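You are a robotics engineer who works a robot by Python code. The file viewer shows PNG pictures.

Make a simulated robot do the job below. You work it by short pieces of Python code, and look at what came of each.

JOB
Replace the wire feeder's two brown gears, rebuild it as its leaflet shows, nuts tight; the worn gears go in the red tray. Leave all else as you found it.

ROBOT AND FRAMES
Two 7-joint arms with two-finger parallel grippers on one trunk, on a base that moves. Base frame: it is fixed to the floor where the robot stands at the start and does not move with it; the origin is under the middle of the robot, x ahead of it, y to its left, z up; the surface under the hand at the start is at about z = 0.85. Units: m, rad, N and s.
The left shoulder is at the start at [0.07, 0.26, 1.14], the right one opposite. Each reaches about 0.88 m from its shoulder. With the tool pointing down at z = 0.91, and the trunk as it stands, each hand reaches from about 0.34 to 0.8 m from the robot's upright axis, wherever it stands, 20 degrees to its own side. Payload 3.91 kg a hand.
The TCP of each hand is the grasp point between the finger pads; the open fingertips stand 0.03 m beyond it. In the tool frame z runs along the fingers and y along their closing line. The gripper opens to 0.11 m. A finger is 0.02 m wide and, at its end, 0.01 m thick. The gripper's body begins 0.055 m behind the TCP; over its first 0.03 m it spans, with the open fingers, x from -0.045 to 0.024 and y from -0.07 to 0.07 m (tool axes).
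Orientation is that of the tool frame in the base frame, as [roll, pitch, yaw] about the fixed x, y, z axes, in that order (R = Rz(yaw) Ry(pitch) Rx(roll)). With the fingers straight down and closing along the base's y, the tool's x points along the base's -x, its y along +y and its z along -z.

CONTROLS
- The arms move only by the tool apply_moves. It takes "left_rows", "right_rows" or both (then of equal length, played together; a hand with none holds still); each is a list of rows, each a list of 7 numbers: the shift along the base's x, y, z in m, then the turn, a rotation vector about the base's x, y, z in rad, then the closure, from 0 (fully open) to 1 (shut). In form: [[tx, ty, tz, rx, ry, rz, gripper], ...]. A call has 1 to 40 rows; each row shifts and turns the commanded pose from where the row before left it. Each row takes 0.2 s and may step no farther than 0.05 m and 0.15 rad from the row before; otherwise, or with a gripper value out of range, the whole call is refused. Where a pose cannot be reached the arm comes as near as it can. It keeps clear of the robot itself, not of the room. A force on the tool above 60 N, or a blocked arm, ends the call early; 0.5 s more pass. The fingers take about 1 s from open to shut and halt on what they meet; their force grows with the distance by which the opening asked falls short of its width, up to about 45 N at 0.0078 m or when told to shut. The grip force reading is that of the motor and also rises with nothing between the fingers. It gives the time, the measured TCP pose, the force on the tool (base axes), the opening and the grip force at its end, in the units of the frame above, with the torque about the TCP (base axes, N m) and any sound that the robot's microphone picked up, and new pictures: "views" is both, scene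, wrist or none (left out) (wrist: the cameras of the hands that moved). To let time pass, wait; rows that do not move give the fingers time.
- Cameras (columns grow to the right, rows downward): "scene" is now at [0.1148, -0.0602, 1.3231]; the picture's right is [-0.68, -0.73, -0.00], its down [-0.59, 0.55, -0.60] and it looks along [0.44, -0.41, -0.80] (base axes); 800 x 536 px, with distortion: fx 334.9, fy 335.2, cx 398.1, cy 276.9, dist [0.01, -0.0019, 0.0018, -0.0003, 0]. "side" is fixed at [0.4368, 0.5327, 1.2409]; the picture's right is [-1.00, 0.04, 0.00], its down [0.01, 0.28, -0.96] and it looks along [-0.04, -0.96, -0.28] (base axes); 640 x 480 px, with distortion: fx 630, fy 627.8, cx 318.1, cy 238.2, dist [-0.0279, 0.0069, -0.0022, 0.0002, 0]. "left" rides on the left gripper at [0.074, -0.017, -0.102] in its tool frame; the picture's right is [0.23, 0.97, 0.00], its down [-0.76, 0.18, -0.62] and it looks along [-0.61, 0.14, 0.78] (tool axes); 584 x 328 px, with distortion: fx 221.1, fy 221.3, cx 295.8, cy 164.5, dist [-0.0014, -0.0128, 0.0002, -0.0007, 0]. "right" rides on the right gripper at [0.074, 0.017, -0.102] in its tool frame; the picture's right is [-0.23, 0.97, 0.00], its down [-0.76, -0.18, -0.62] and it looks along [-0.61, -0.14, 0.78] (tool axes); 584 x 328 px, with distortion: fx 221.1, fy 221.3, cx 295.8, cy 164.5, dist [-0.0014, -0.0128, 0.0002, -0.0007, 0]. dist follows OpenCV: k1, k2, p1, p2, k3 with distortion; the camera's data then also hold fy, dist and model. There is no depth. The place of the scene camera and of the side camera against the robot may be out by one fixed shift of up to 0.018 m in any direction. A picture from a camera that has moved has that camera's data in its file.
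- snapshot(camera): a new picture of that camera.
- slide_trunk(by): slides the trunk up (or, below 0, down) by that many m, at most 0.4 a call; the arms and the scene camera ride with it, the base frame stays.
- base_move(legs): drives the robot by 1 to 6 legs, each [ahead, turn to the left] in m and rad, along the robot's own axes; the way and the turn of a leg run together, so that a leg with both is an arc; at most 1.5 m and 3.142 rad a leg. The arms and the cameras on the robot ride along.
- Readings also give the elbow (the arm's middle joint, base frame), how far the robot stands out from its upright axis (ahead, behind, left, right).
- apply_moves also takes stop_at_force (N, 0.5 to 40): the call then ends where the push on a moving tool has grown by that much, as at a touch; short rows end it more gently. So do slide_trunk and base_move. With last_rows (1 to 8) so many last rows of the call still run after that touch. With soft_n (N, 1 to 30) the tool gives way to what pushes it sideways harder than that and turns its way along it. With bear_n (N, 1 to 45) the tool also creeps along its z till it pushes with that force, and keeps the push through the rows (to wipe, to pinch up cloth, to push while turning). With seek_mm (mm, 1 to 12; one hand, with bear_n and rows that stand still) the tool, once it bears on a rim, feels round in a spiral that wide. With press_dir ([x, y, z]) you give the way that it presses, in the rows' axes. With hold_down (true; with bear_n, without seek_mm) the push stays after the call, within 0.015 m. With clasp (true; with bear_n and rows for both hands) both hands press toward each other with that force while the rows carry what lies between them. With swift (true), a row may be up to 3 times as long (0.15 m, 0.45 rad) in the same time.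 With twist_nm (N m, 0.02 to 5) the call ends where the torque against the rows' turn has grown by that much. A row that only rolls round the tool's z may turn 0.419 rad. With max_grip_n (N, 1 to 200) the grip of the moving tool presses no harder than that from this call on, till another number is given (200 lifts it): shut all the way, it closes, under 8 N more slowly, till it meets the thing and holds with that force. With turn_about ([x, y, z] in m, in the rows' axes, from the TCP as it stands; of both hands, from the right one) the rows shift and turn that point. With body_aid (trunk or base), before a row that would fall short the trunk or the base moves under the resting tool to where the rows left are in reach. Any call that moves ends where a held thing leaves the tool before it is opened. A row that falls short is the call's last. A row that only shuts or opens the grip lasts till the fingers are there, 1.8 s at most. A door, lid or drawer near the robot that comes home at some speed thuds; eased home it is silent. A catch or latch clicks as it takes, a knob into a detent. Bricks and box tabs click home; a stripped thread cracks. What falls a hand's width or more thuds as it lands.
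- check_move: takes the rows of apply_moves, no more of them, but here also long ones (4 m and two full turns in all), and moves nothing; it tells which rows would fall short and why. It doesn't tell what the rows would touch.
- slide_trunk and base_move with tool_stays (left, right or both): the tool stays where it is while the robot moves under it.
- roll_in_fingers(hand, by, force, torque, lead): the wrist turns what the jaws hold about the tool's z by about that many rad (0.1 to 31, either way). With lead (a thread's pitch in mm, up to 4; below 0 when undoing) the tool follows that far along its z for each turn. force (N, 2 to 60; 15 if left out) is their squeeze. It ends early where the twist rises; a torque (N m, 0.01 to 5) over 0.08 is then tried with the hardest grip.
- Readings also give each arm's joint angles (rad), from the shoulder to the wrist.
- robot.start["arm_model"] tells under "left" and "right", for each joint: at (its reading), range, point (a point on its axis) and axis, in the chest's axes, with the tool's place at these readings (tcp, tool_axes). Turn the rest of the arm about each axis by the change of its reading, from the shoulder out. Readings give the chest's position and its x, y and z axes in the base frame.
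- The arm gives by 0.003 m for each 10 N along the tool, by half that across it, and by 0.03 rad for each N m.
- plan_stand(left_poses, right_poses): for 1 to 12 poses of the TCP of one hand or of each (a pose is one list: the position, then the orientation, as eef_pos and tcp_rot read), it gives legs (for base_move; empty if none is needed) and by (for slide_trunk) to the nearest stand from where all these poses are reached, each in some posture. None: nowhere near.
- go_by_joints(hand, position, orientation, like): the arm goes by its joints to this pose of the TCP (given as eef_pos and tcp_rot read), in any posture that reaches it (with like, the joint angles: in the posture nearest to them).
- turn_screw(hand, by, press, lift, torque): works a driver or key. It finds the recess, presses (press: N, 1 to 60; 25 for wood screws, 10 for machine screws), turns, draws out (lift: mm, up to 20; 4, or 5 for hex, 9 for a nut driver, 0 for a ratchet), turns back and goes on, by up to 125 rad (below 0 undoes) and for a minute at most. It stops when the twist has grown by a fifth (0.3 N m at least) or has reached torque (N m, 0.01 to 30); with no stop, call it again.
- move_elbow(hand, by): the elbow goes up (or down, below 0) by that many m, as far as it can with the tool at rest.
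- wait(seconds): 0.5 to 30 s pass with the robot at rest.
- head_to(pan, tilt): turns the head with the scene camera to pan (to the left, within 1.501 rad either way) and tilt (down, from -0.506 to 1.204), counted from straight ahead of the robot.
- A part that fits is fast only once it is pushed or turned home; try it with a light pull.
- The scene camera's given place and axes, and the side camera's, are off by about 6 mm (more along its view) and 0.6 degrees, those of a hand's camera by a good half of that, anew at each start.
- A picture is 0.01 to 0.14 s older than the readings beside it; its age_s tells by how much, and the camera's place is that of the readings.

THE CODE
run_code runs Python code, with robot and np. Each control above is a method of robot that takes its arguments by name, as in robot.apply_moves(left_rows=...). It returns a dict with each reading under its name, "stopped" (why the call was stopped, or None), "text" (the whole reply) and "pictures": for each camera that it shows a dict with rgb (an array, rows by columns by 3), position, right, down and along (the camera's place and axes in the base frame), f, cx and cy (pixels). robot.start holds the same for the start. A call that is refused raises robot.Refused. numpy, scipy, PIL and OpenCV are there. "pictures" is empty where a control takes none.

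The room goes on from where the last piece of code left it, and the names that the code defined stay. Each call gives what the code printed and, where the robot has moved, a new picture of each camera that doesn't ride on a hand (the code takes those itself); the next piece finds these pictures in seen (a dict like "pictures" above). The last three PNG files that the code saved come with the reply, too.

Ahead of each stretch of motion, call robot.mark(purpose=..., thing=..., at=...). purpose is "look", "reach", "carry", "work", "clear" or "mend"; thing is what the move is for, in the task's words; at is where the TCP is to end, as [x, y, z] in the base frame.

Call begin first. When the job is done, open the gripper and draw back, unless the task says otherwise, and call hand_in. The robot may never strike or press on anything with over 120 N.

Request:
begin()

```text
The code runs in /workdir/runs/start0.
time: 0.0
left_eef_pos: [0.457, -0.0095, 1.115]
left_tcp_rot: [3.141, 0.001, -3.141]
left_wrist_force: [-0.2, 0.3, -0.9]
left_ft_torque: [0.01, -0.02, -0.04]
left_grip_width: 0.1101
left_grasp_force: 0.0
left_joint angles: [2.499, -0.073, -2.105, 1.663, -0.848, 0.867, -2.902]
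left_elbow: [0.3081, 0.205, 1.4325]
right_eef_pos: [0.3873, -0.4403, 1.037]
right_tcp_rot: [-3.141, 0.0, 3.141]
right_wrist_force: [-0.7, -1.1, -0.1]
right_ft_torque: [-0.01, 0.05, 0.0]
right_grip_width: 0.11
right_grasp_force: 0.0
right_joint angles: [-0.342, 2.218, 0.424, 2.169, -1.203, 0.49, 2.513]
right_elbow: [0.1742, -0.5489, 1.3568]
trunk travel left (down, up): [-0.65, 0.29]
robot x, y, heading: [0.0023, -0.0001, 0.001]
stands out: [0.507, 0.284, 0.323, 0.638]
chest position: [0.0004, 0.0007, 1.1413]
chest axes: [[1.0, 0.0, -0.0001], [0.0, 1.0, 0.0002], [0.0001, -0.0002, 1.0]]
head pan, tilt: [-0.747, 0.93]
at 0 s; pictures: scene, side
```

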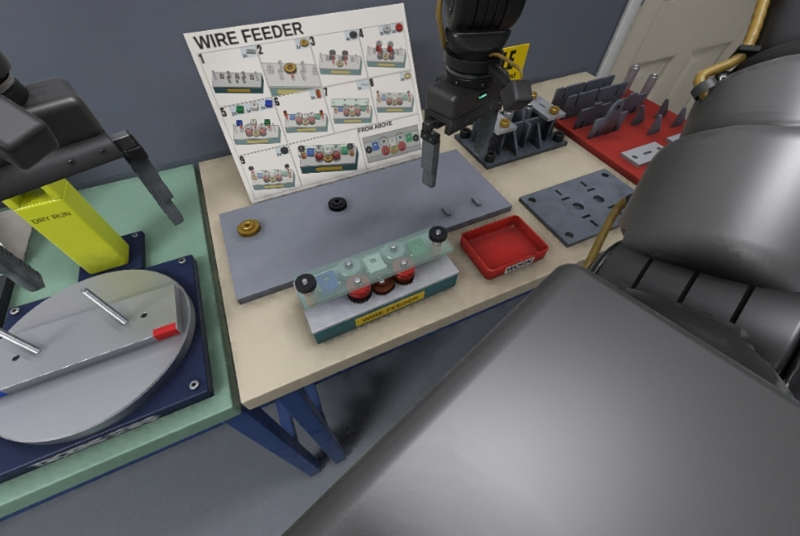

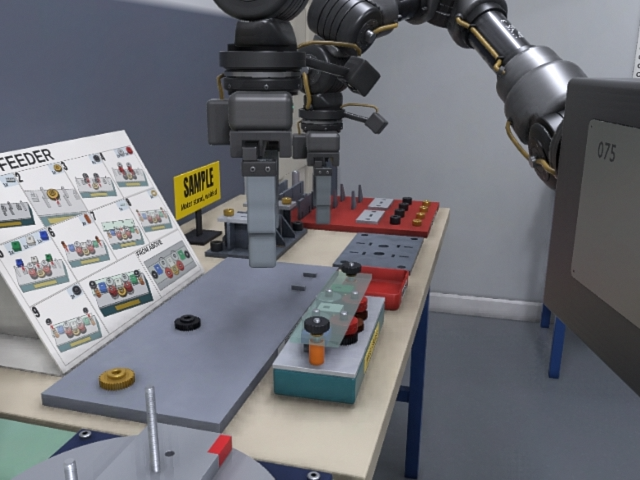

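```python
import numpy as np, cv2, os
from PIL import Image
print(os.getcwd())
print(robot.start.keys())
P={}
for c in ['scene','side','left','right']:
    r=robot.snapshot(camera=c)
    p=r['pictures'][c]
    P[c]=p
    print(c,{k:v for k,v in p.items() if k!='rgb'})
    Image.fromarray(p['rgb']).save(f'{c}0.png')
def crop(p,box,s,name):
    im=Image.fromarray(p['rgb'] if isinstance(p,dict) else p).crop(box)
    im=im.resize((int(im.width*s),int(im.height*s)),Image.LANCZOS); im.save(name)
crop(P['scene'],(170,0,450,210),5,'a.png')
crop(P['left'],(0,0,584,328),2,'b.png')
crop(P['right'],(0,0,584,328),2,'c.png')
print(robot.start['arm_model'])
```

```text
/workdir/runs/start0
dict_keys(['stopped', 'text', 'time', 'left_eef_pos', 'left_tcp_rot', 'left_wrist_force', 'left_ft_torque', 'left_grip_width', 'left_grasp_force', 'left_joint angles', 'left_elbow', 'right_eef_pos', 'right_tcp_rot', 'right_wrist_force', 'right_ft_torque', 'right_grip_width', 'right_grasp_force', 'right_joint angles', 'right_elbow', 'trunk travel left (down, up)', 'robot x, y, heading', 'stands out', 'chest position', 'chest axes', 'head pan, tilt', 'pictures', 'arm_model'])
scene {'position': array([ 0.1148, -0.0602,  1.3231]), 'right': array([-6.799e-01, -7.333e-01, -1.000e-04]), 'down': array([-0.5878,  0.5451, -0.5979]), 'along': array([ 0.4384, -0.4065, -0.8016]), 'f': 334.9, 'cx': 398.1, 'cy': 276.9, 'fy': 335.2, 'dist': array([ 0.01  , -0.0019,  0.0018, -0.0003,  0.    ]), 'model': 'radial', 'age_s': 0.123}
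side {'position': array([0.4368, 0.5327, 1.2409]), 'right': array([-0.9993,  0.0366,  0.    ]), 'down': array([ 0.0102,  0.2775, -0.9607]), 'along': array([-0.0352, -0.96  , -0.2777]), 'f': 630.0, 'cx': 318.1, 'cy': 238.2, 'fy': 627.8, 'dist': array([-0.0279,  0.0069, -0.0022,  0.0002,  0.    ]), 'model': 'radial', 'age_s': 0.123}
left {'position': array([ 0.3843, -0.0283,  1.2164]), 'right': array([-2.275e-01,  9.737e-01,  4.000e-04]), 'down': array([0.7614, 0.1777, 0.6234]), 'along': array([ 0.607 ,  0.1422, -0.7818]), 'f': 221.1, 'cx': 295.8, 'cy': 164.5, 'fy': 221.3, 'dist': array([-0.0014, -0.0128,  0.0002, -0.0007,  0.    ]), 'model': 'radial', 'age_s': 0.124}
right {'position': array([ 0.3141, -0.4222,  1.1396]), 'right': array([ 2.278e-01,  9.737e-01, -1.000e-04]), 'down': array([ 0.7617, -0.1781,  0.6231]), 'along': array([ 0.6066, -0.142 , -0.7822]), 'f': 221.1, 'cx': 295.8, 'cy': 164.5, 'fy': 221.3, 'dist': array([-0.0014, -0.0128,  0.0002, -0.0007,  0.    ]), 'model': 'radial', 'age_s': 0.13}
{'left': {'at': [2.49931, -0.074, -2.10504, 1.6633, -0.8484, 0.86708, -2.90301], 'range': [[-1.15192, 2.96706], [-0.40143, 2.56563], [-2.56563, 2.56563], [0.03491, 2.51327], [-1.46608, 1.46608], [-2.00713, 2.00713], [-3.00197, 3.00197]], 'point': [[0.0698, 0.188, 0.0], [0.0698, 0.2604, 0.0], [0.1376, 0.252, 0.0907], [0.3073, 0.2059, 0.2912], [0.3994, 0.0044, 0.2156], [0.4568, -0.0096, 0.1654], [0.4568, -0.0096, 0.1104]], 'axis': [[0.0, -1.0, 0.0002], [-0.8009, 0.0001, 0.5988], [-0.5972, 0.0737, -0.7987], [0.7118, 0.5077, -0.4854], [-0.6288, 0.1527, -0.7624], [0.2359, 0.9718, 0.0001], [0.0001, -0.0001, 1.0]], 'slides': [False, False, False, False, False, False, False], 'tcp': [0.4568, -0.0095, -0.0246], 'tool_axes': [[-1.0, -0.0004, 0.0001], [-0.0004, 1.0, 0.0001], [-0.0001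, 0.0001, -1.0]]}, 'right': {'at': [-0.34261, 2.21866, 0.42394, 2.16892, -1.20218, 0.49044, 2.51327], 'range': [[-1.15192, 2.96706], [-0.40143, 2.56563], [-2.56563, 2.56563], [0.03491, 2.51327], [-1.46608, 1.46608], [-2.00713, 2.00713], [-3.00197, 3.00197]], 'point': [[0.0698, -0.1875, 0.0001], [0.0698, -0.2599, 0.0001], [0.0928, -0.3504, 0.0647], [0.1766, -0.5539, 0.2154], [0.358, -0.4182, 0.1562], [0.3875, -0.4397, 0.0879], [0.3875, -0.4397, 0.0329]], 'axis': [[0.0, -1.0, 0.0002], [-0.9419, 0.0001, 0.3358], [0.2027, -0.7973, 0.5686], [-0.1434, 0.5502, 0.8226], [0.713, -0.519, 0.4715], [0.5886, 0.8084, -0.0001], [0.0004, -0.0004, -1.0]], 'slides': [False, False, False, False, False, False, False], 'tcp': [0.3876, -0.4398, -0.1021], 'tool_axes': [[-1.0, 0.001, -0.0004], [0.001, 1.0, -0.0004], [0.0004, -0.0004, -1.0]]}}
at 0 s; pictures: a.png, b.png, c.png
```

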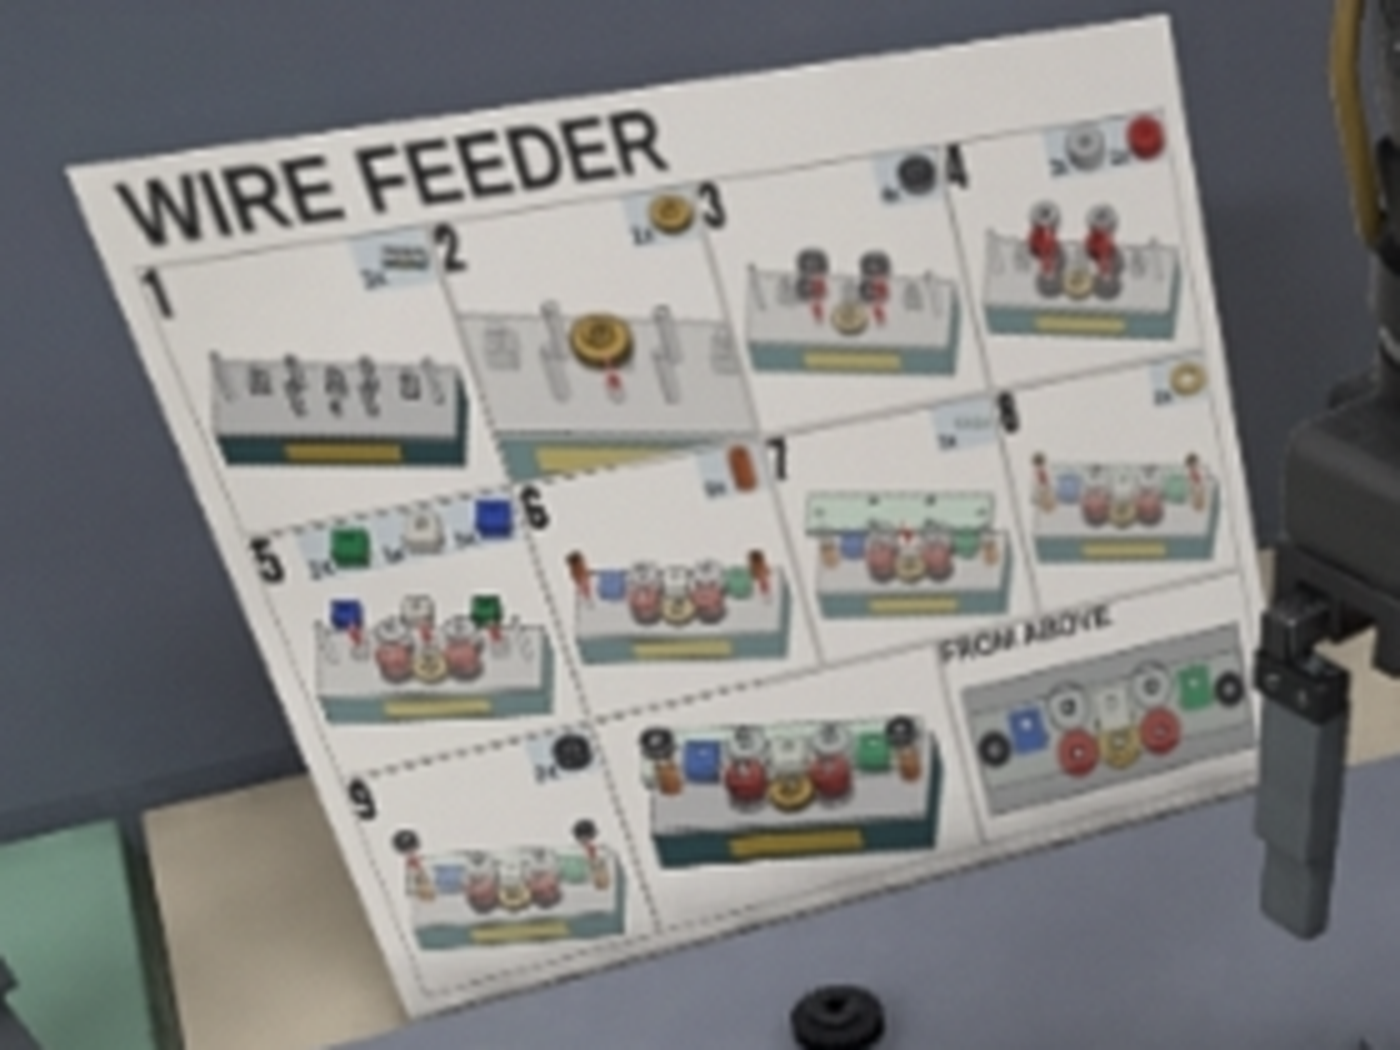

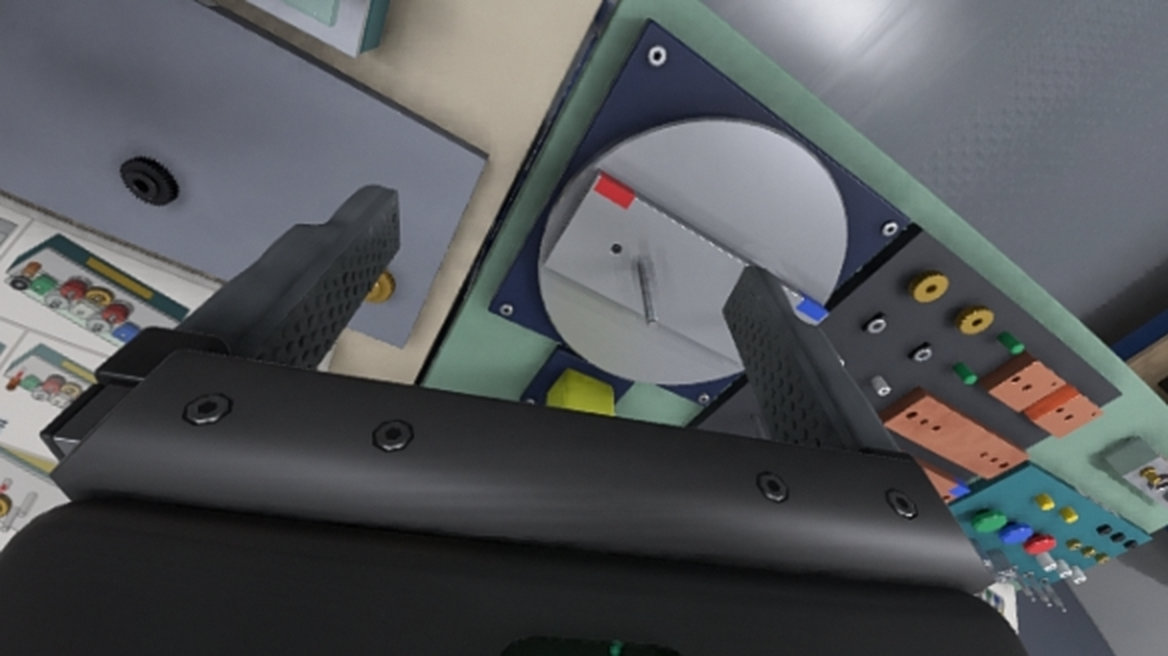

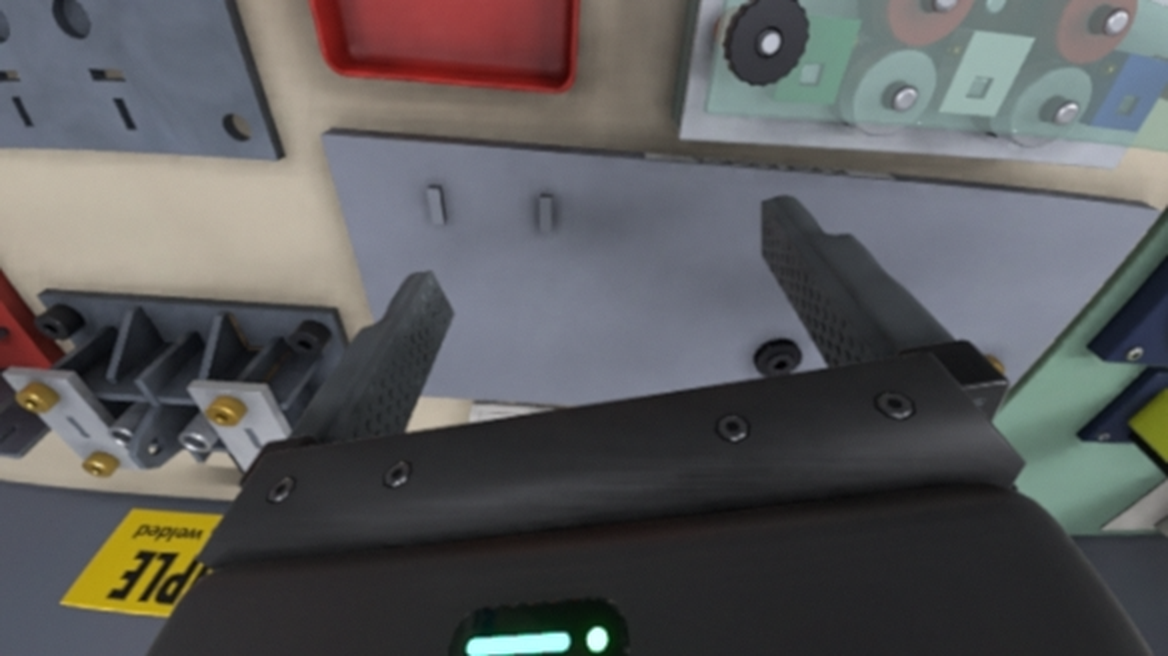

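```python
crop(P['scene'],(280,210,480,350),7,'a.png')
crop(P['side'],(250,240,420,420),7,'b.png')
crop(P['side'],(0,120,220,380),5,'c.png')
```

```text
at 0 s; pictures: a.png, b.png, c.png
```

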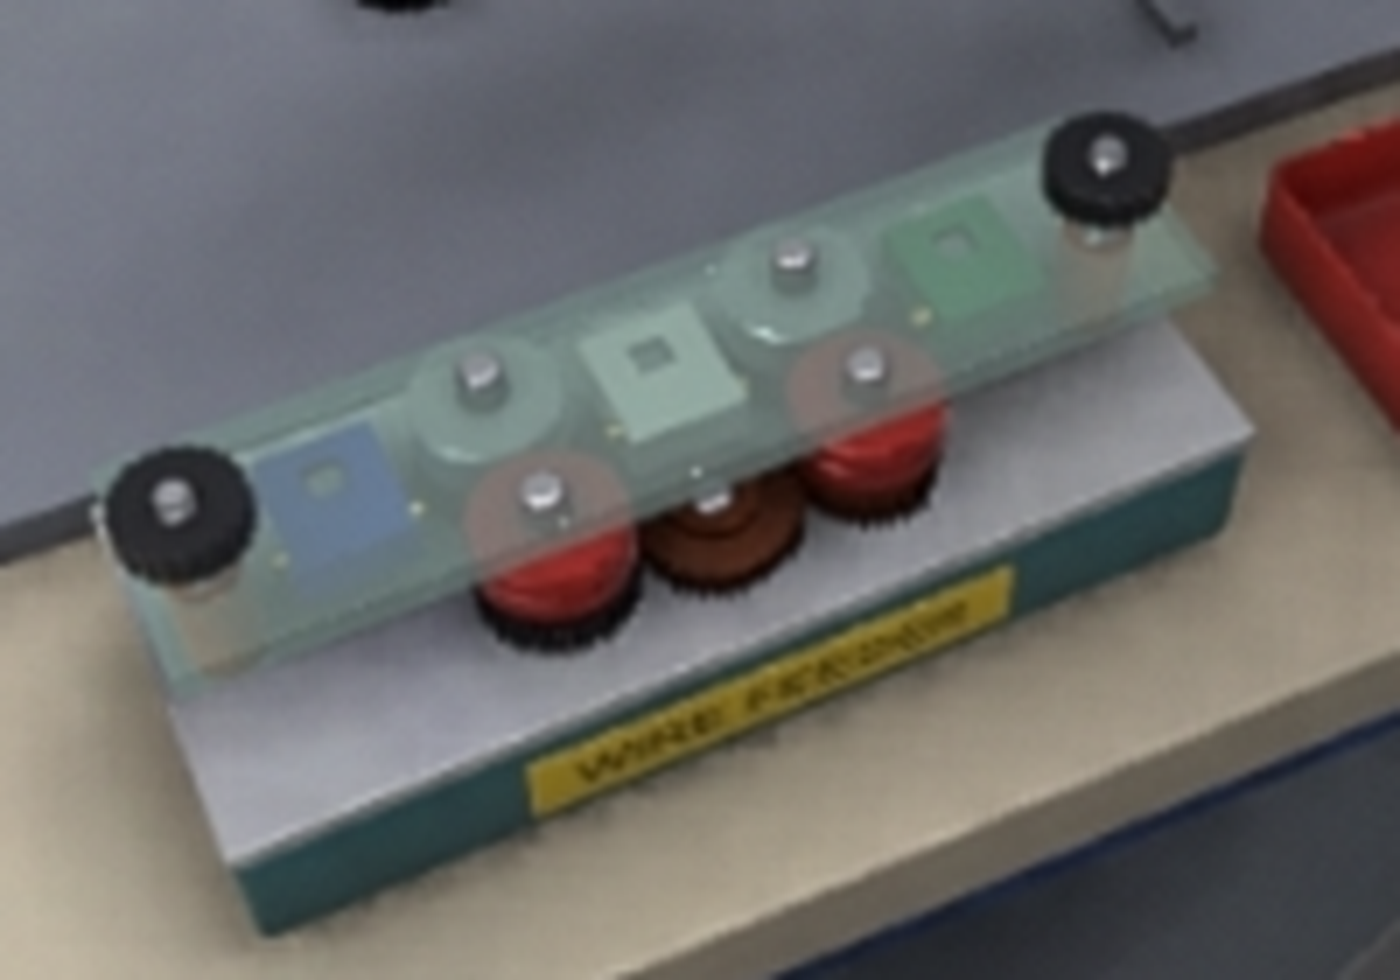

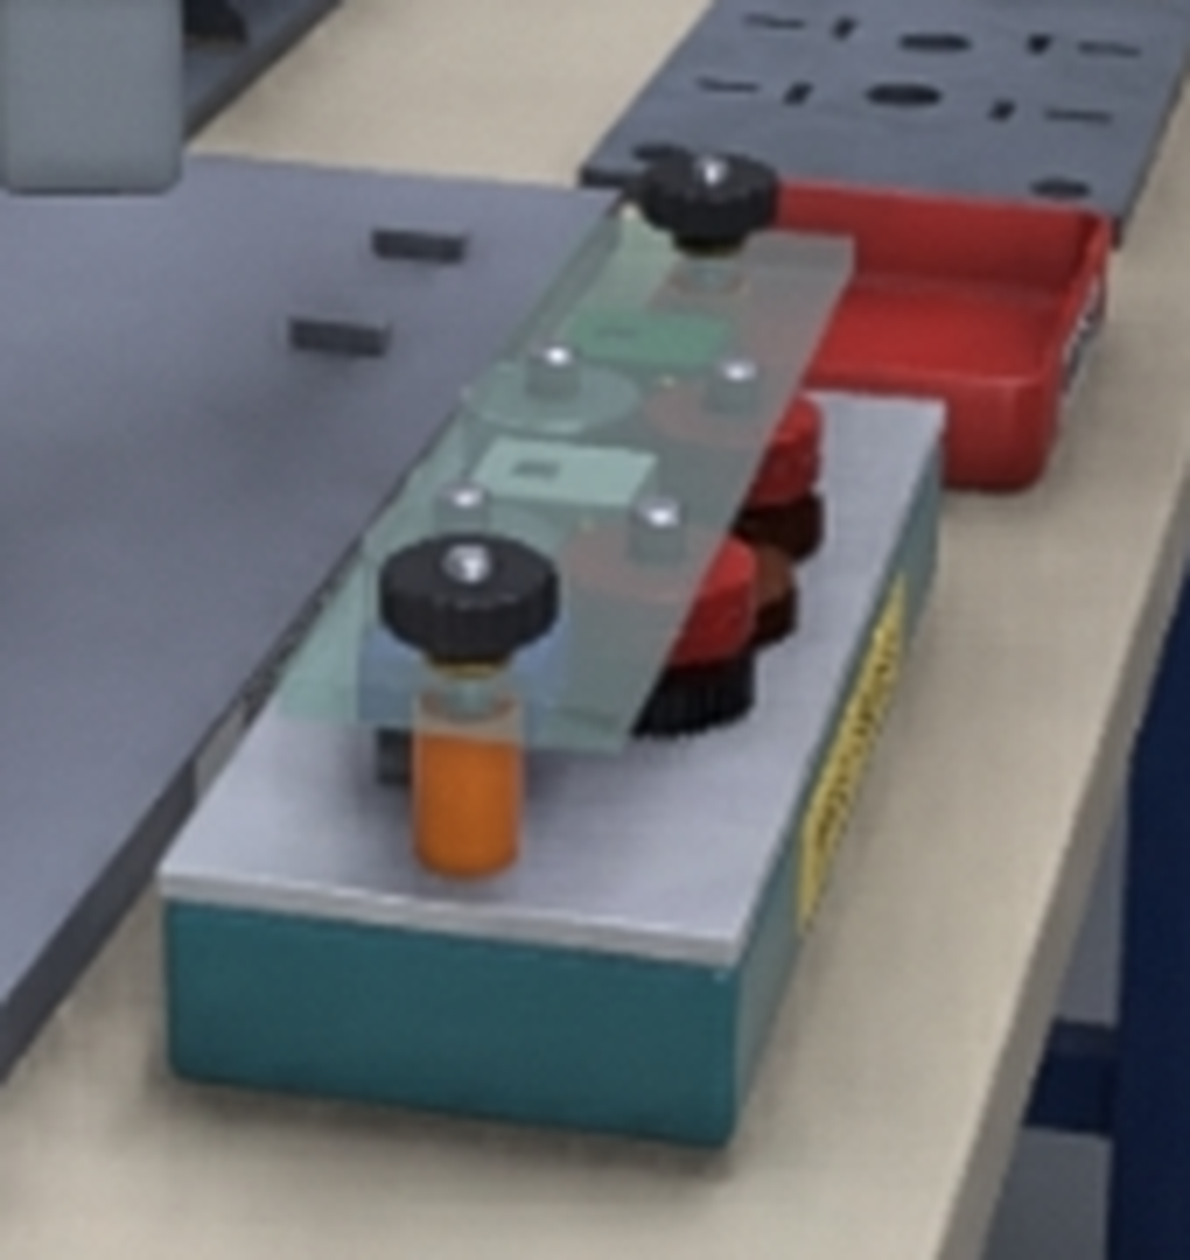

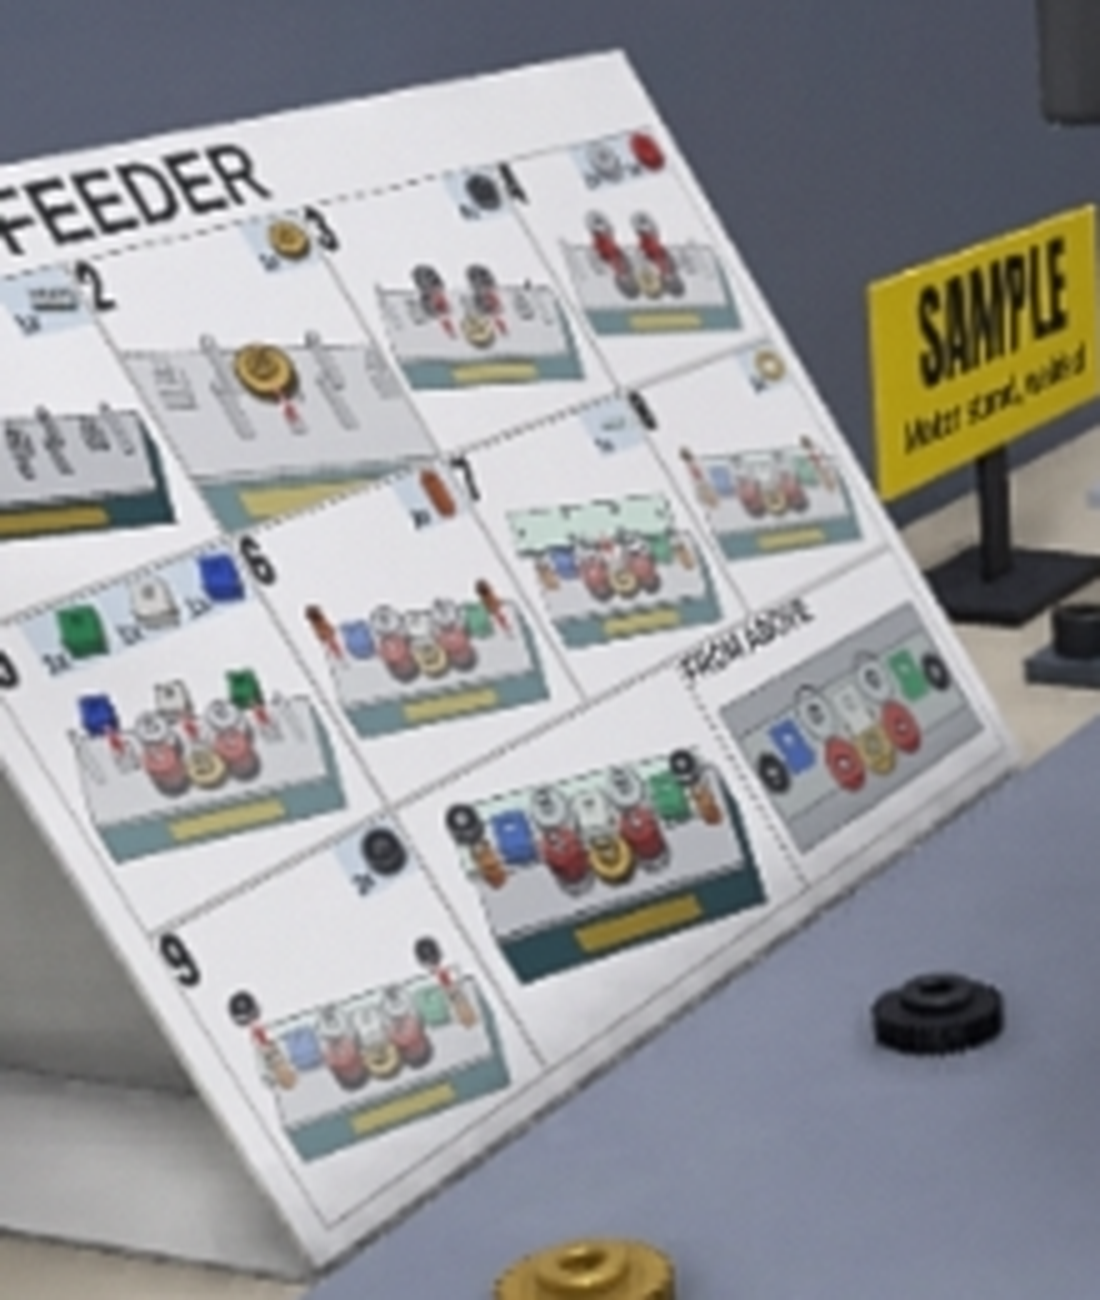

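```python
from scipy.spatial.transform import Rotation as Rot
from scipy.optimize import least_squares
np.set_printoptions(precision=4,suppress=True,linewidth=150)
def Kof(p): return np.array([[p['f'],0,p['cx']],[0,p['fy'],p['cy']],[0,0,1.]])
def Rof(p):
    M=np.array([p['right'],p['down'],p['along']],float)
    U,_,V=np.linalg.svd(M); return U@V
def ray(p,uv):
    n=cv2.undistortPoints(np.array([[uv]],float),Kof(p),np.array(p['dist'],float))[0,0]
    d=Rof(p).T@np.array([n[0],n[1],1.]); return d/np.linalg.norm(d)
def proj(p,X):
    X=np.atleast_2d(np.array(X,float))
    Xc=(X-p['position'])@Rof(p).T
    uv,_=cv2.projectPoints(Xc,np.zeros(3),np.zeros(3),Kof(p),np.array(p['dist'],float))
    uv=uv[:,0]
    return uv[0] if len(uv)==1 else uv
def onz(p,uv,z):
    d=ray(p,uv); o=np.array(p['position']); return o+d*(z-o[2])/d[2]
def tri(obs):
    A=np.zeros((3,3));b=np.zeros(3)
    for p,uv in obs:
        d=ray(p,uv);M=np.eye(3)-np.outer(d,d);A+=M;b+=M@p['position']
    X=np.linalg.solve(A,b)
    return X,[np.round(proj(p,X)-uv,1) for p,uv in obs]
def cu(x,y,box,s): return np.array([x/s+box[0]-.5,y/s+box[1]-.5])
S=lambda x,y:(P['scene'],cu(x,y,(280,210),7))
D=lambda x,y:(P['side'],cu(x,y,(250,240),7))
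Rr=lambda x,y:(P['right'],cu(x,y,(0,0),2))
Ll=lambda x,y:(P['left'],cu(x,y,(0,0),2))
F={'studL':[S(173,499),D(467,563)],'studR':[S(1107,153),D(711,170),Rr(769,42)],
'BL':[S(481,372),D(464,497),Rr(1066,111)],'BR':[S(793,256),D(555,357),Rr(904,96)],
'FL':[S(542,490),D(659,513),Rr(1115,20)],'FR':[S(866,366),D(737,372)],
'cFL':[S(228,862),D(740,945)],'cFR':[S(1255,428),D(945,402)],
'black':[(P['scene'],(337.3,201)),(P['side'],(187,316.5)),Rr(779,361),Ll(144,185)],
'brass':[(P['scene'],(248,224)),(P['side'],(116,372))]}
for k,o in F.items():
    print(k,*tri(o))
    if len(o)>2: print('   ',tri(o[:2])[0],tri([o[0],o[2]])[0],tri(o[1:3])[0])
crop(P['right'],(320,0,584,110),5,'a.png')
crop(P['right'],(150,0,330,140),6,'b.png')
crop(P['scene'],(210,140,560,310),4,'c.png')
```

```text
studL [ 0.4123 -0.1535  0.94  ] [array([-0.4, -1.5]), array([1.4, 1.3])]
studR [ 0.35   -0.362   0.9403] [array([-1. , -0.9]), array([3. , 0.7]), array([-1.4,  4.1])]
    [ 0.3521 -0.3656  0.9381] [ 0.3473 -0.3612  0.9409] [ 0.351  -0.3615  0.941 ]
BL [ 0.4078 -0.2237  0.9241] [array([-1.7, -0.6]), array([3.3, 0.1]), array([-3.4,  2.6])]
    [ 0.4102 -0.2276  0.9209] [ 0.4041 -0.2239  0.9266] [ 0.4092 -0.2211  0.9244]
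BR [ 0.3869 -0.2981  0.9228] [array([-1.3, -0.5]), array([3.1, 0.4]), array([-2.3,  3.4])]
    [ 0.3893 -0.3021  0.9201] [ 0.3836 -0.2977  0.9247] [ 0.388  -0.2966  0.923 ]
FL [ 0.3724 -0.2137  0.9247] [array([-1.2, -0.5]), array([3.3, 0. ]), array([-3. ,  3.6])]
    [ 0.3748 -0.2167  0.9219] [ 0.3693 -0.2137  0.9266] [ 0.3733 -0.212   0.9249]
FR [ 0.3534 -0.2915  0.9206] [array([-0.4, -1.4]), array([1.2, 1.1])]
cFL [ 0.3681 -0.1234  0.8837] [array([-0.3, -1.2]), array([1.2, 0.9])]
cFR [ 0.2993 -0.3682  0.8829] [array([-0.5, -1.6]), array([1.4, 1.1])]
black [ 0.5895 -0.3334  0.8735] [array([ 0.4, -2.5]), array([ 6.2, -1.3]), array([-2.3,  1.7]), array([9.7, 2.8])]
    [ 0.5966 -0.3347  0.8672] [ 0.5869 -0.3294  0.8718] [ 0.5951 -0.3284  0.8706]
brass [ 0.6573 -0.1673  0.8673] [array([-0.5, -1.4]), array([1.4, 1.7])]
at 0 s; pictures: a.png, b.png, c.png
```

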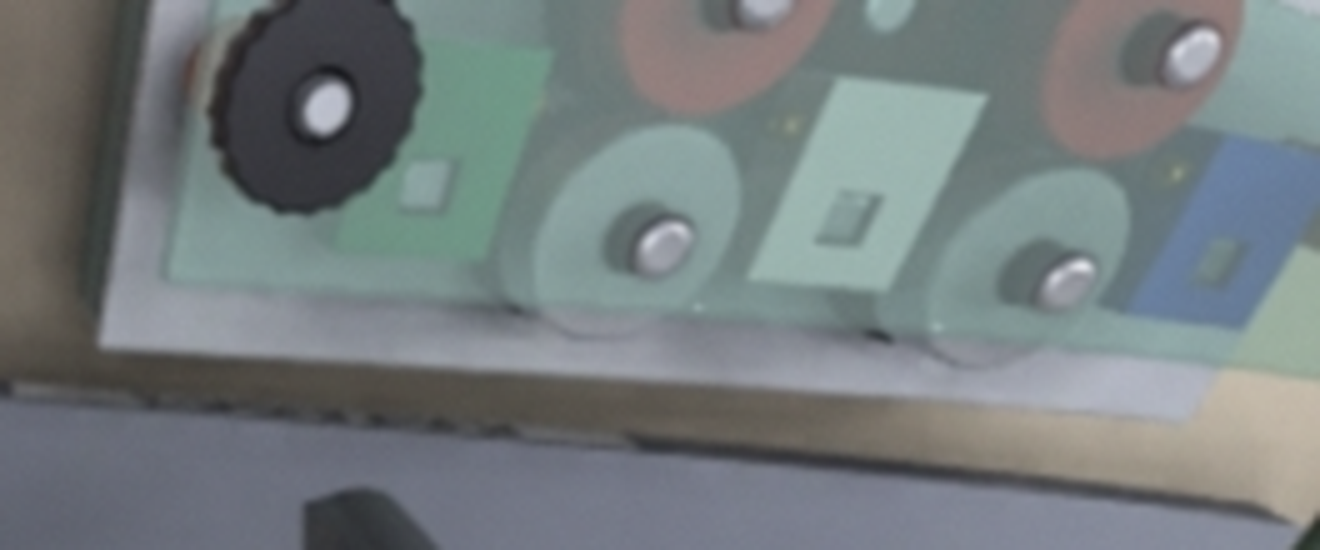

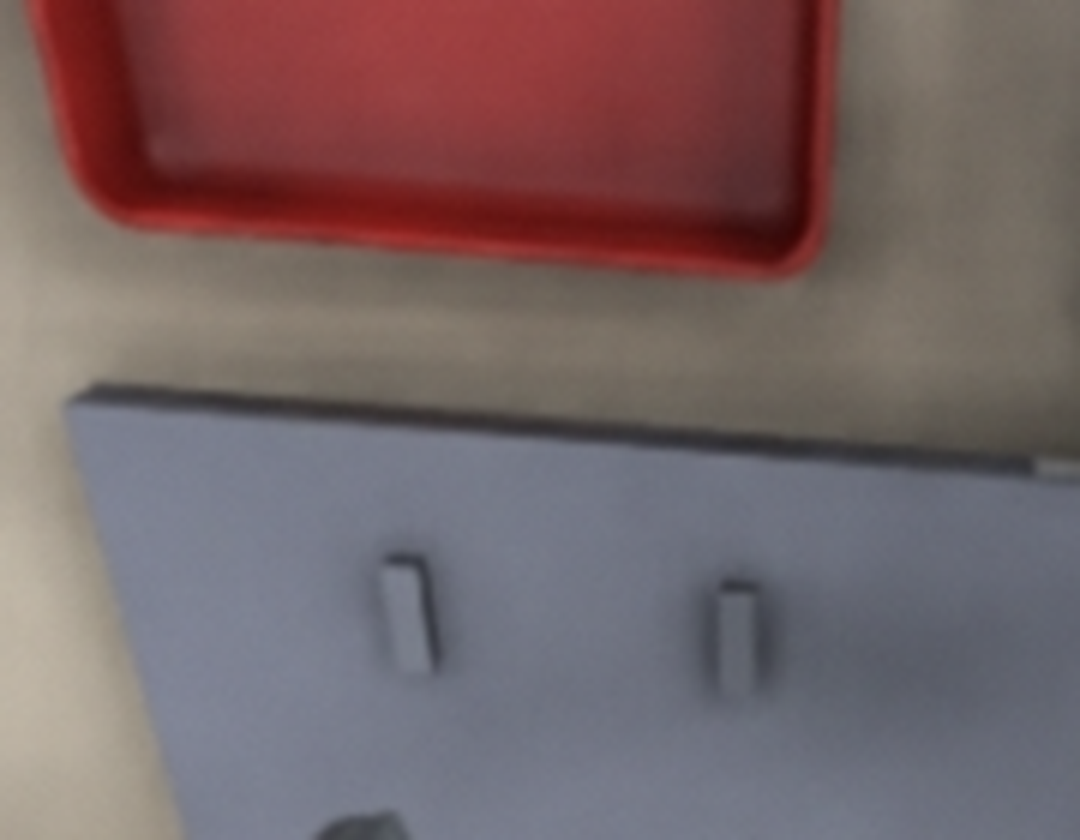

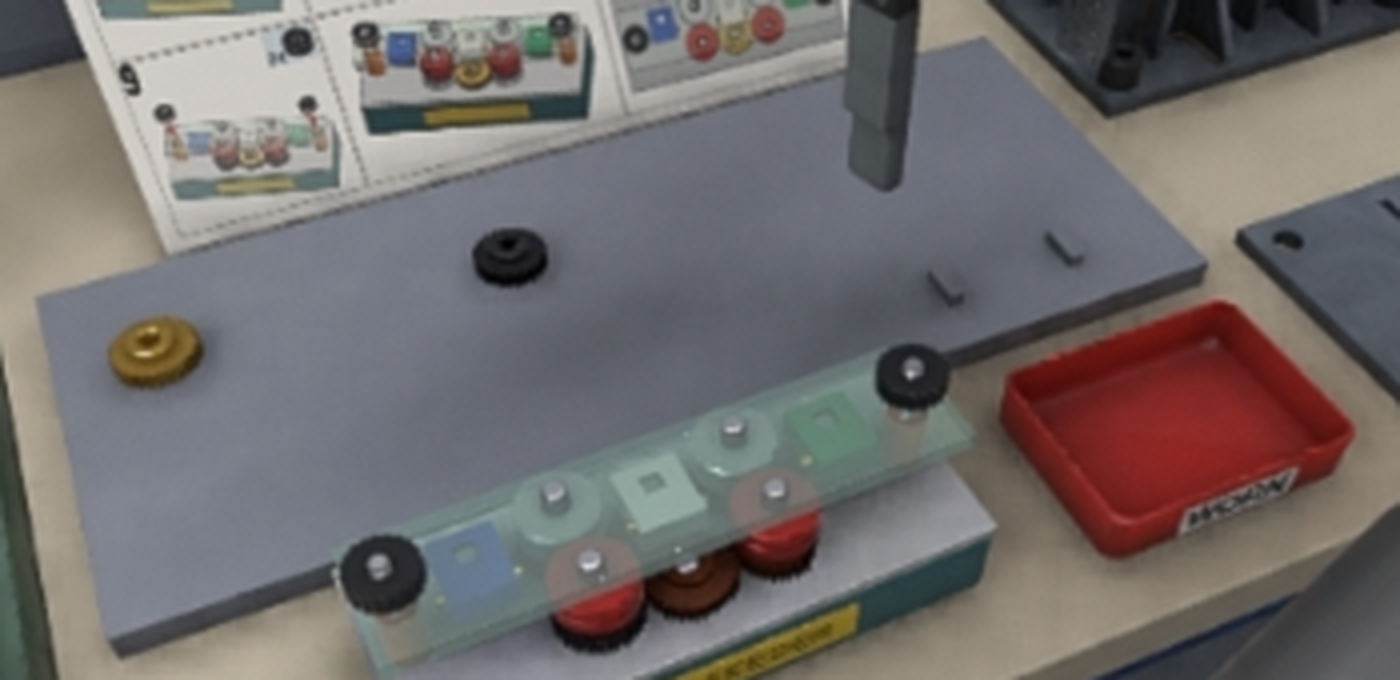

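```python
def Rtool(yaw):  # fingers down, yaw=0 -> closing along base y, camera on robot side
    return Rot.from_euler('z',yaw)*Rot.from_matrix(np.diag([-1.,1,-1]))
st=robot.start
p0=np.array(st['right_eef_pos']);R0=Rot.from_euler('xyz',st['right_tcp_rot'])
def chk(pos,yaw):
    rv=(Rtool(yaw)*R0.inv()).as_rotvec()
    r=robot.check_move(right_rows=[[*(np.array(pos)-p0),*rv,0.5]])
    return r['text']
a0=np.radians(-16.6)
for nm,pos in [('nutR',(0.35,-0.362,0.96)),('nutL',(0.412,-0.153,0.96)),('FR',(0.352,-0.29,0.915)),('pin',(0.352,-0.25,0.915)),('brass',(0.657,-0.167,0.89)),('tray',(0.29,-0.47,0.89))]:
    for y in [a0,a0+np.pi/4,a0+np.pi/2]:
        print(nm,round(np.degrees(y)),chk(pos,y))
print(onz(P['scene'],(503,248),0.855), onz(P['scene'],(446,210),0.865),onz(P['scene'],(475.5,200.5),0.865))
for uv in [(219,214),(239.5,299.5),(511,205),(455.5,149)]: print(onz(P['scene'],uv,0.86))
```

```text
nutR -17 right hand would fall short: row 1 (row 1: joint 2, 7 at its end (1 is at the shoulder); short by 0.028 m and 0.07 rad; another posture of the arm reaches the last pose; with body_aid the robot looks for a place from which the rows are in reach)
nutR 28 every row is in reach
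nutR 73 every row is in reach
nutL -17 right hand would fall short: row 1 (row 1: joint 7 at its end (1 is at the shoulder); short by 0.192 m and 0.175 rad; another posture of the arm reaches the last pose; with body_aid the robot looks for a place from which the rows are in reach)
nutL 28 right hand would fall short: row 1 (row 1: joint 1, 2 at its end (1 is at the shoulder); short by 0.054 m and 0.087 rad; another posture of the arm reaches the last pose; with body_aid the robot looks for a place from which the rows are in reach)
nutL 73 right hand would fall short: row 1 (row 1: joint 1, 2 at its end (1 is at the shoulder); short by 0.055 m and 0.227 rad; another posture of the arm reaches the last pose; with body_aid the robot looks for a place from which the rows are in reach)
FR -17 right hand would fall short: row 1 (row 1: joint 7 at its end (1 is at the shoulder); short by 0.096 m and 0.14 rad; another posture of the arm reaches the last pose; with body_aid the robot looks for a place from which the rows are in reach)
FR 28 every row is in reach
FR 73 every row is in reach
pin -17 right hand would fall short: row 1 (row 1: joint 2, 7 at its end (1 is at the shoulder); short by 0.126 m and 0.175 rad; another posture of the arm reaches the last pose; with body_aid the robot looks for a place from which the rows are in reach)
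pin 28 every row is in reach
pin 73 every row is in reach
brass -17 right hand would fall short: row 1 (row 1: joint 1, 2 at its end (1 is at the shoulder); short by 0.167 m and 0.122 rad; another posture of the arm reaches the last pose; with body_aid the robot looks for a place from which the rows are in reach)
brass 28 right hand would fall short: row 1 (row 1: joint 1, 2 at its end (1 is at the shoulder); short by 0.167 m and 0.192 rad; another posture of the arm reaches the last pose; with body_aid the robot looks for a place from which the rows are in reach)
brass 73 right hand would fall short: row 1 (row 1: joint 1, 2 at its end (1 is at the shoulder); short by 0.167 m and 0.506 rad; another posture of the arm reaches the last pose; with body_aid the robot looks for a place from which the rows are in reach)
tray -17 every row is in reach
tray 28 every row is in reach
tray 73 every row is in reach
[ 0.2873 -0.4866  0.855 ] [ 0.4227 -0.4767  0.865 ] [ 0.4008 -0.5424  0.865 ]
[ 0.7271 -0.1393  0.86  ]
[ 0.5112 -0.0733  0.86  ]
[ 0.3456 -0.5902  0.86  ]
[ 0.556  -0.6581  0.86  ]
at 0 s; pictures: scene, side
```

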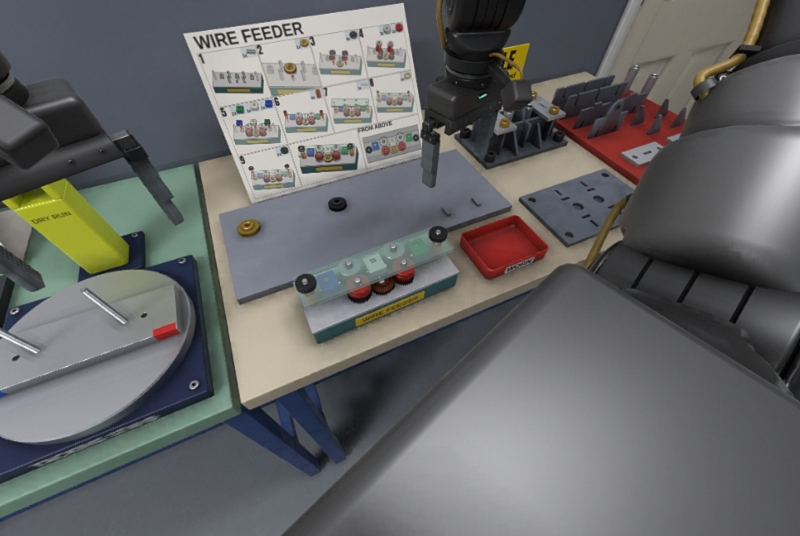

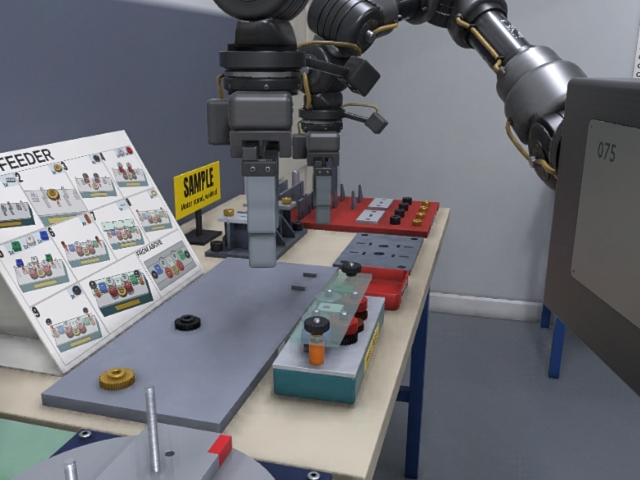

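```python
AM=robot.start['arm_model']
def fk(h,q,allp=False):
    m=AM[h];R=np.eye(3);t=np.zeros(3);pts=[];axs=[]
    for i in range(7):
        a=np.array(m['axis'][i]);a=a/np.linalg.norm(a);c=np.array(m['point'][i])
        pts.append(R@c+t);axs.append(R@a)
        th=q[i]-m['at'][i];Kx=np.array([[0,-a[2],a[1]],[a[2],0,-a[0]],[-a[1],a[0],0]])
        Ri=np.eye(3)+np.sin(th)*Kx+(1-np.cos(th))*Kx@Kx
        t=R@(c-Ri@c)+t;R=R@Ri
    p=R@np.array(m['tcp'])+t;T=R@np.array(m['tool_axes']).T
    return (p,T,np.array(pts),np.array(axs)) if allp else (p,T)
def ik(h,pos,Rm,q0,it=80):
    rg=np.array(AM[h]['range']);q=np.array(q0,float);mid=rg.mean(1);hw=(rg[:,1]-rg[:,0])/2
    for k in range(it):
        p,T,pts,axs=fk(h,q,True)
        e=np.r_[pos-p,0.3*Rot.from_matrix(Rm@T.T).as_rotvec()]
        J=np.vstack([np.cross(axs,p-pts).T,0.3*axs.T])
        Jp=J.T@np.linalg.inv(J@J.T+1e-5*np.eye(6))
        u=(q-mid)/hw
        dq=Jp@e+(np.eye(7)-Jp@J)@(-0.3*u**7/hw*(k<it-10))
        n=np.abs(dq).max()
        if n>0.3:dq*=0.3/n
        q=np.clip(q+dq,rg[:,0],rg[:,1])
    p,T,pts,axs=fk(h,q,True)
    return q,np.linalg.norm(pos-p),np.min(np.minimum(q-rg[:,0],rg[:,1]-q)),pts[3]
ch=np.array(st['chest position'])
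rng=np.random.default_rng(0)
rg=np.array(AM['right']['range'])
for nm,pos in [('FR',(0.352,-0.29,0.915)),('nutL',(0.412,-0.153,0.96))]:
  for y in [a0,a0+np.pi/2]:
    sols=[]
    for k in range(30):
        q,e,mg,el=ik('right',np.array(pos)-ch,Rtool(y).as_matrix(),rng.uniform(rg[:,0],rg[:,1]))
        if e<1e-3 and all(np.abs(q-s[0]).max()>0.4 for s in sols): sols.append((q,mg,el+ch))
    print(nm,y)
    for s in sols: print('  ',s[0].round(2),round(s[1],2),s[2].round(2))
```

```text
FR -0.2897246558310587
   [-0.92  2.44  0.78  2.51 -0.99  0.04 -2.79] 0.0 [ 0.32 -0.49  1.31]
FR 1.281071670963838
   [ 2.31 -0.36  2.53  2.5   0.66 -0.    1.64] 0.01 [ 0.35 -0.14  1.37]
   [-0.9   2.45  0.75  2.51 -0.97  0.03  1.92] 0.0 [ 0.32 -0.48  1.31]
nutL -0.2897246558310587
   [ 2.03  0.41 -1.87  2.24 -1.22  0.26  3.  ] 0.0 [ 0.4  -0.38  1.29]
   [ 2.13  0.37 -2.02  2.24 -1.07  0.27 -2.6 ] 0.27 [ 0.38 -0.37  1.32]
nutL 1.281071670963838
   [ 2.13  0.37 -2.01  2.24 -1.08  0.27  2.11] 0.27 [ 0.39 -0.37  1.32]
   [ 2.41  0.16 -2.48  2.25 -0.55  0.29 -3.  ] 0.0 [ 0.34 -0.3   1.4 ]
at 0 s; pictures: none, as the robot has not moved
```

```python
poses=[('nutL',(0.412,-0.153,0.96),a0+1.0),('nutR',(0.35,-0.362,0.96),a0+1.0),('cov',(0.381,-0.258,0.945),a0+np.pi/2),('FR',(0.352,-0.29,0.915),a0+0.3),('FRup',(0.352,-0.29,0.98),a0+0.3),('pin',(0.352,-0.25,0.915),a0+np.pi/2),('brass',(0.657,-0.167,0.89),a0+np.pi/2),('black',(0.59,-0.333,0.89),a0+0.5),('tray',(0.30,-0.48,0.90),a0+0.8),('rib',(0.40,-0.54,0.895),a0+1.0)]
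def ev(dx,hd,dz,q0,pr=False):
    out=[];Rb=Rot.from_euler('z',hd).as_matrix()
    for nm,pos,y in poses:
        pl=Rb.T@(np.array(pos)-np.array([dx,0,1.1413+dz]))
        q,e,mg,el=ik('right',pl,Rb.T@Rtool(y).as_matrix(),q0,it=50)
        m6=np.min(np.minimum(q-rg[:,0],rg[:,1]-q)[:6])
        out.append(m6 if e<1e-3 else -e)
        if pr: print(nm,q.round(2),round(e,4),(Rb@el+[dx,0,1.1413+dz]).round(2))
    return np.array(out)
qA=np.array([2.13,0.37,-2.0,2.2,-1.08,0.27,2.1]);qB=np.array(st['right_joint angles']);qB[6]=1.5
for dx,hd,dz in [(0,0,0.1),(0,0,0.15),(0,0,0.2),(-0.04,0,0),(-0.06,0,0),(-0.04,0,0.08),(0,-0.2,0),(-0.1,0.3,0),(-0.15,0.5,0),(-0.2,0.7,0)]:
    print(dx,hd,dz,'A',ev(dx,hd,dz,qA).round(2),'B',ev(dx,hd,dz,qB).round(2))
```

```text
0 0 0.1 A [0.32 0.09 0.16 0.1  0.02 0.1  0.32 0.32 0.17 0.24] B [-0.08  0.1  -0.    0.    0.01 -0.04 -0.24 -0.09  0.25  0.23]
0 0 0.15 A [0.35 0.16 0.23 0.2  0.08 0.19 0.34 0.34 0.33 0.35] B [-0.11  0.08 -0.04 -0.05  0.01 -0.08 -0.27 -0.14  0.15  0.05]
0 0 0.2 A [0.34 0.26 0.33 0.32 0.17 0.31 0.35 0.38 0.46 0.46] B [-0.15 -0.02 -0.09 -0.11 -0.04 -0.13 -0.31 -0.19 -0.04 -0.06]
-0.04 0 0 A [0.36 0.19 0.25 0.14 0.14 0.14 0.13 0.27 0.   0.12] B [-0.05  0.19  0.04  0.1   0.12  0.02 -0.23 -0.06  0.25  0.4 ]
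-0.06 0 0 A [ 0.35  0.21  0.31  0.22  0.22  0.22 -0.05  0.26  0.05  0.14] B [-0.06  0.24  0.03  0.1   0.12  0.02 -0.25 -0.09  0.31  0.36]
-0.04 0 0.08 A [0.35 0.22 0.29 0.22 0.15 0.21 0.09 0.3  0.15 0.23] B [-0.08  0.21  0.    0.01  0.09 -0.02 -0.26 -0.11  0.32  0.2 ]
0 -0.2 0 A [ 0.39  0.23  0.3   0.19  0.19  0.19 -0.01  0.29  0.17  0.22] B [-0.12  0.1  -0.03 -0.01 -0.   -0.04 -0.3  -0.15  0.27  0.22]
-0.1 0.3 0 A [ 0.27 -0.02  0.17  0.11  0.09  0.09  0.24  0.21  0.29 -0.05] B [ 0.1   0.18  0.2   0.12  0.11  0.09 -0.1   0.1   0.29  0.53]
-0.15 0.5 0 A [ 0.16 -0.   -0.   -0.05 -0.07 -0.    0.21  0.14  0.4   0.37] B [ 0.29  0.26  0.24  0.17  0.17  0.14 -0.03  0.22  0.4   0.53]
-0.2 0.7 0 A [-0.    0.35 -0.01  0.28  0.28  0.2   0.    0.06  0.3   0.45] B [ 0.4   0.34  0.34  0.28  0.28  0.23 -0.    0.35  0.29  0.51]
at 0 s; pictures: none, as the robot has not moved
```

```python
poses=[(n,p,a0) for n,p,y in poses]+[('hi',(0.37,-0.34,1.08),a0)]
qA=np.array([2.13,0.37,-2.0,2.2,-1.08,0.27,-2.1])
print(ev(0,0,0.2,qA,True))
```

```text
nutL [ 1.62  0.32 -2.12  2.05 -1.07 -0.2  -2.76] 0.0 [ 0.44 -0.35  1.34]
nutR [ 1.59  1.01 -2.13  2.26 -1.12 -0.33 -3.  ] 0.0 [ 0.29 -0.57  1.33]
cov [ 1.54  0.65 -2.11  2.18 -1.11 -0.33 -2.96] 0.0 [ 0.39 -0.47  1.32]
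FR [ 1.45  0.75 -2.13  2.2  -1.07 -0.44 -3.  ] 0.0 [ 0.36 -0.5   1.29]
FRup [ 1.62  0.77 -2.12  2.35 -1.16 -0.32 -2.92] 0.0 [ 0.36 -0.5   1.34]
pin [ 1.43  0.63 -2.11  2.2  -1.11 -0.44 -2.93] 0.0 [ 0.39 -0.46  1.28]
brass [ 1.51 -0.06 -2.57  0.8  -0.53  0.64 -3.  ] 0.0675 [ 0.44 -0.22  1.29]
black [ 1.67  0.32 -2.57  1.28 -0.43  0.39 -3.  ] 0.1028 [ 0.44 -0.36  1.35]
tray [ 1.69  1.27 -2.54  2.07 -0.77 -0.33 -3.  ] 0.0001 [ 0.2  -0.62  1.33]
rib [ 1.86  1.01 -2.57  1.65 -0.57  0.19 -3.  ] 0.1407 [ 0.28 -0.57  1.38]
hi [ 1.99  0.94 -2.16  2.4  -1.23 -0.01 -3.  ] 0.0 [ 0.3  -0.55  1.43]
[ 0.3986  0.2575  0.333   0.3158  0.1678  0.3125 -0.0675 -0.1028  0.0277 -0.1407  0.1163]
at 0 s; pictures: none, as the robot has not moved
```

```python
LOG=[]   # all pictures with poses
def keep(name,p,r=None):
    d=dict(p);d['name']=name
    if r is not None:
        d['tcp']=np.array(r['right_eef_pos']);d['rpy']=np.array(r['right_tcp_rot']);d['w']=r['right_grip_width']
    P[name]=d;LOG.append(name);return d
for c in ['scene','side','left','right']: keep(c+'0',P[c],st)
def snap(name,cam='right',n=1):
    r=robot.snapshot(camera=cam);p=dict(r['pictures'][cam])
    if n>1:
        acc=p['rgb'].astype(float)
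        for i in range(n-1): acc+=robot.snapshot(camera=cam)['pictures'][cam]['rgb']
        p['rgb']=(acc/n+.5).astype(np.uint8)
    return keep(name,p,r if 'right_eef_pos' in r else cur)
robot.mark(purpose='reach',thing='right nut of the wire feeder',at=[0.387,-0.44,1.237])
cur=robot.slide_trunk(by=0.2)
print(cur['text'])
for c in ['scene','left','right']: snap(c+'1',c)
crop(P['right1'],(0,0,584,328),2.5,'a.png')
crop(P['left1'],(0,0,292,328),4,'b.png')
print(robot.snapshot(camera='right').keys())
```

```text
time: 3.0
left_eef_pos: [0.458, -0.0101, 1.3141]
left_tcp_rot: [3.14, -0.001, -3.141]
left_wrist_force: [-0.1, 0.4, 0.0]
left_ft_torque: [-0.01, 0.02, -0.02]
left_grip_width: 0.1101
left_grasp_force: 0.1
left_joint angles: [2.498, -0.075, -2.103, 1.662, -0.852, 0.867, -2.904]
left_elbow: [0.3092, 0.206, 1.6302]
right_eef_pos: [0.3884, -0.4417, 1.2367]
right_tcp_rot: [-3.141, 0.0, 3.141]
right_wrist_force: [-0.2, -0.3, -0.2]
right_ft_torque: [-0.02, -0.02, 0.03]
right_grip_width: 0.11
right_grasp_force: 0.1
right_joint angles: [-0.342, 2.218, 0.422, 2.169, -1.203, 0.49, 2.513]
right_elbow: [0.178, -0.5542, 1.5537]
trunk travel left (down, up): [-0.85, 0.09]
robot x, y, heading: [0.0023, -0.0001, 0.001]
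stands out: [0.508, 0.284, 0.323, 0.639]
chest position: [0.0003, -0.0017, 1.3394]
chest axes: [[1.0, 0.0, -0.0006], [0.0, 1.0, 0.0004], [0.0006, -0.0004, 1.0]]
head pan, tilt: [-0.747, 0.93]
dict_keys(['stopped', 'text', 'taken', 'pictures'])
at 3 s; pictures: scene, side, a.png, b.png
```

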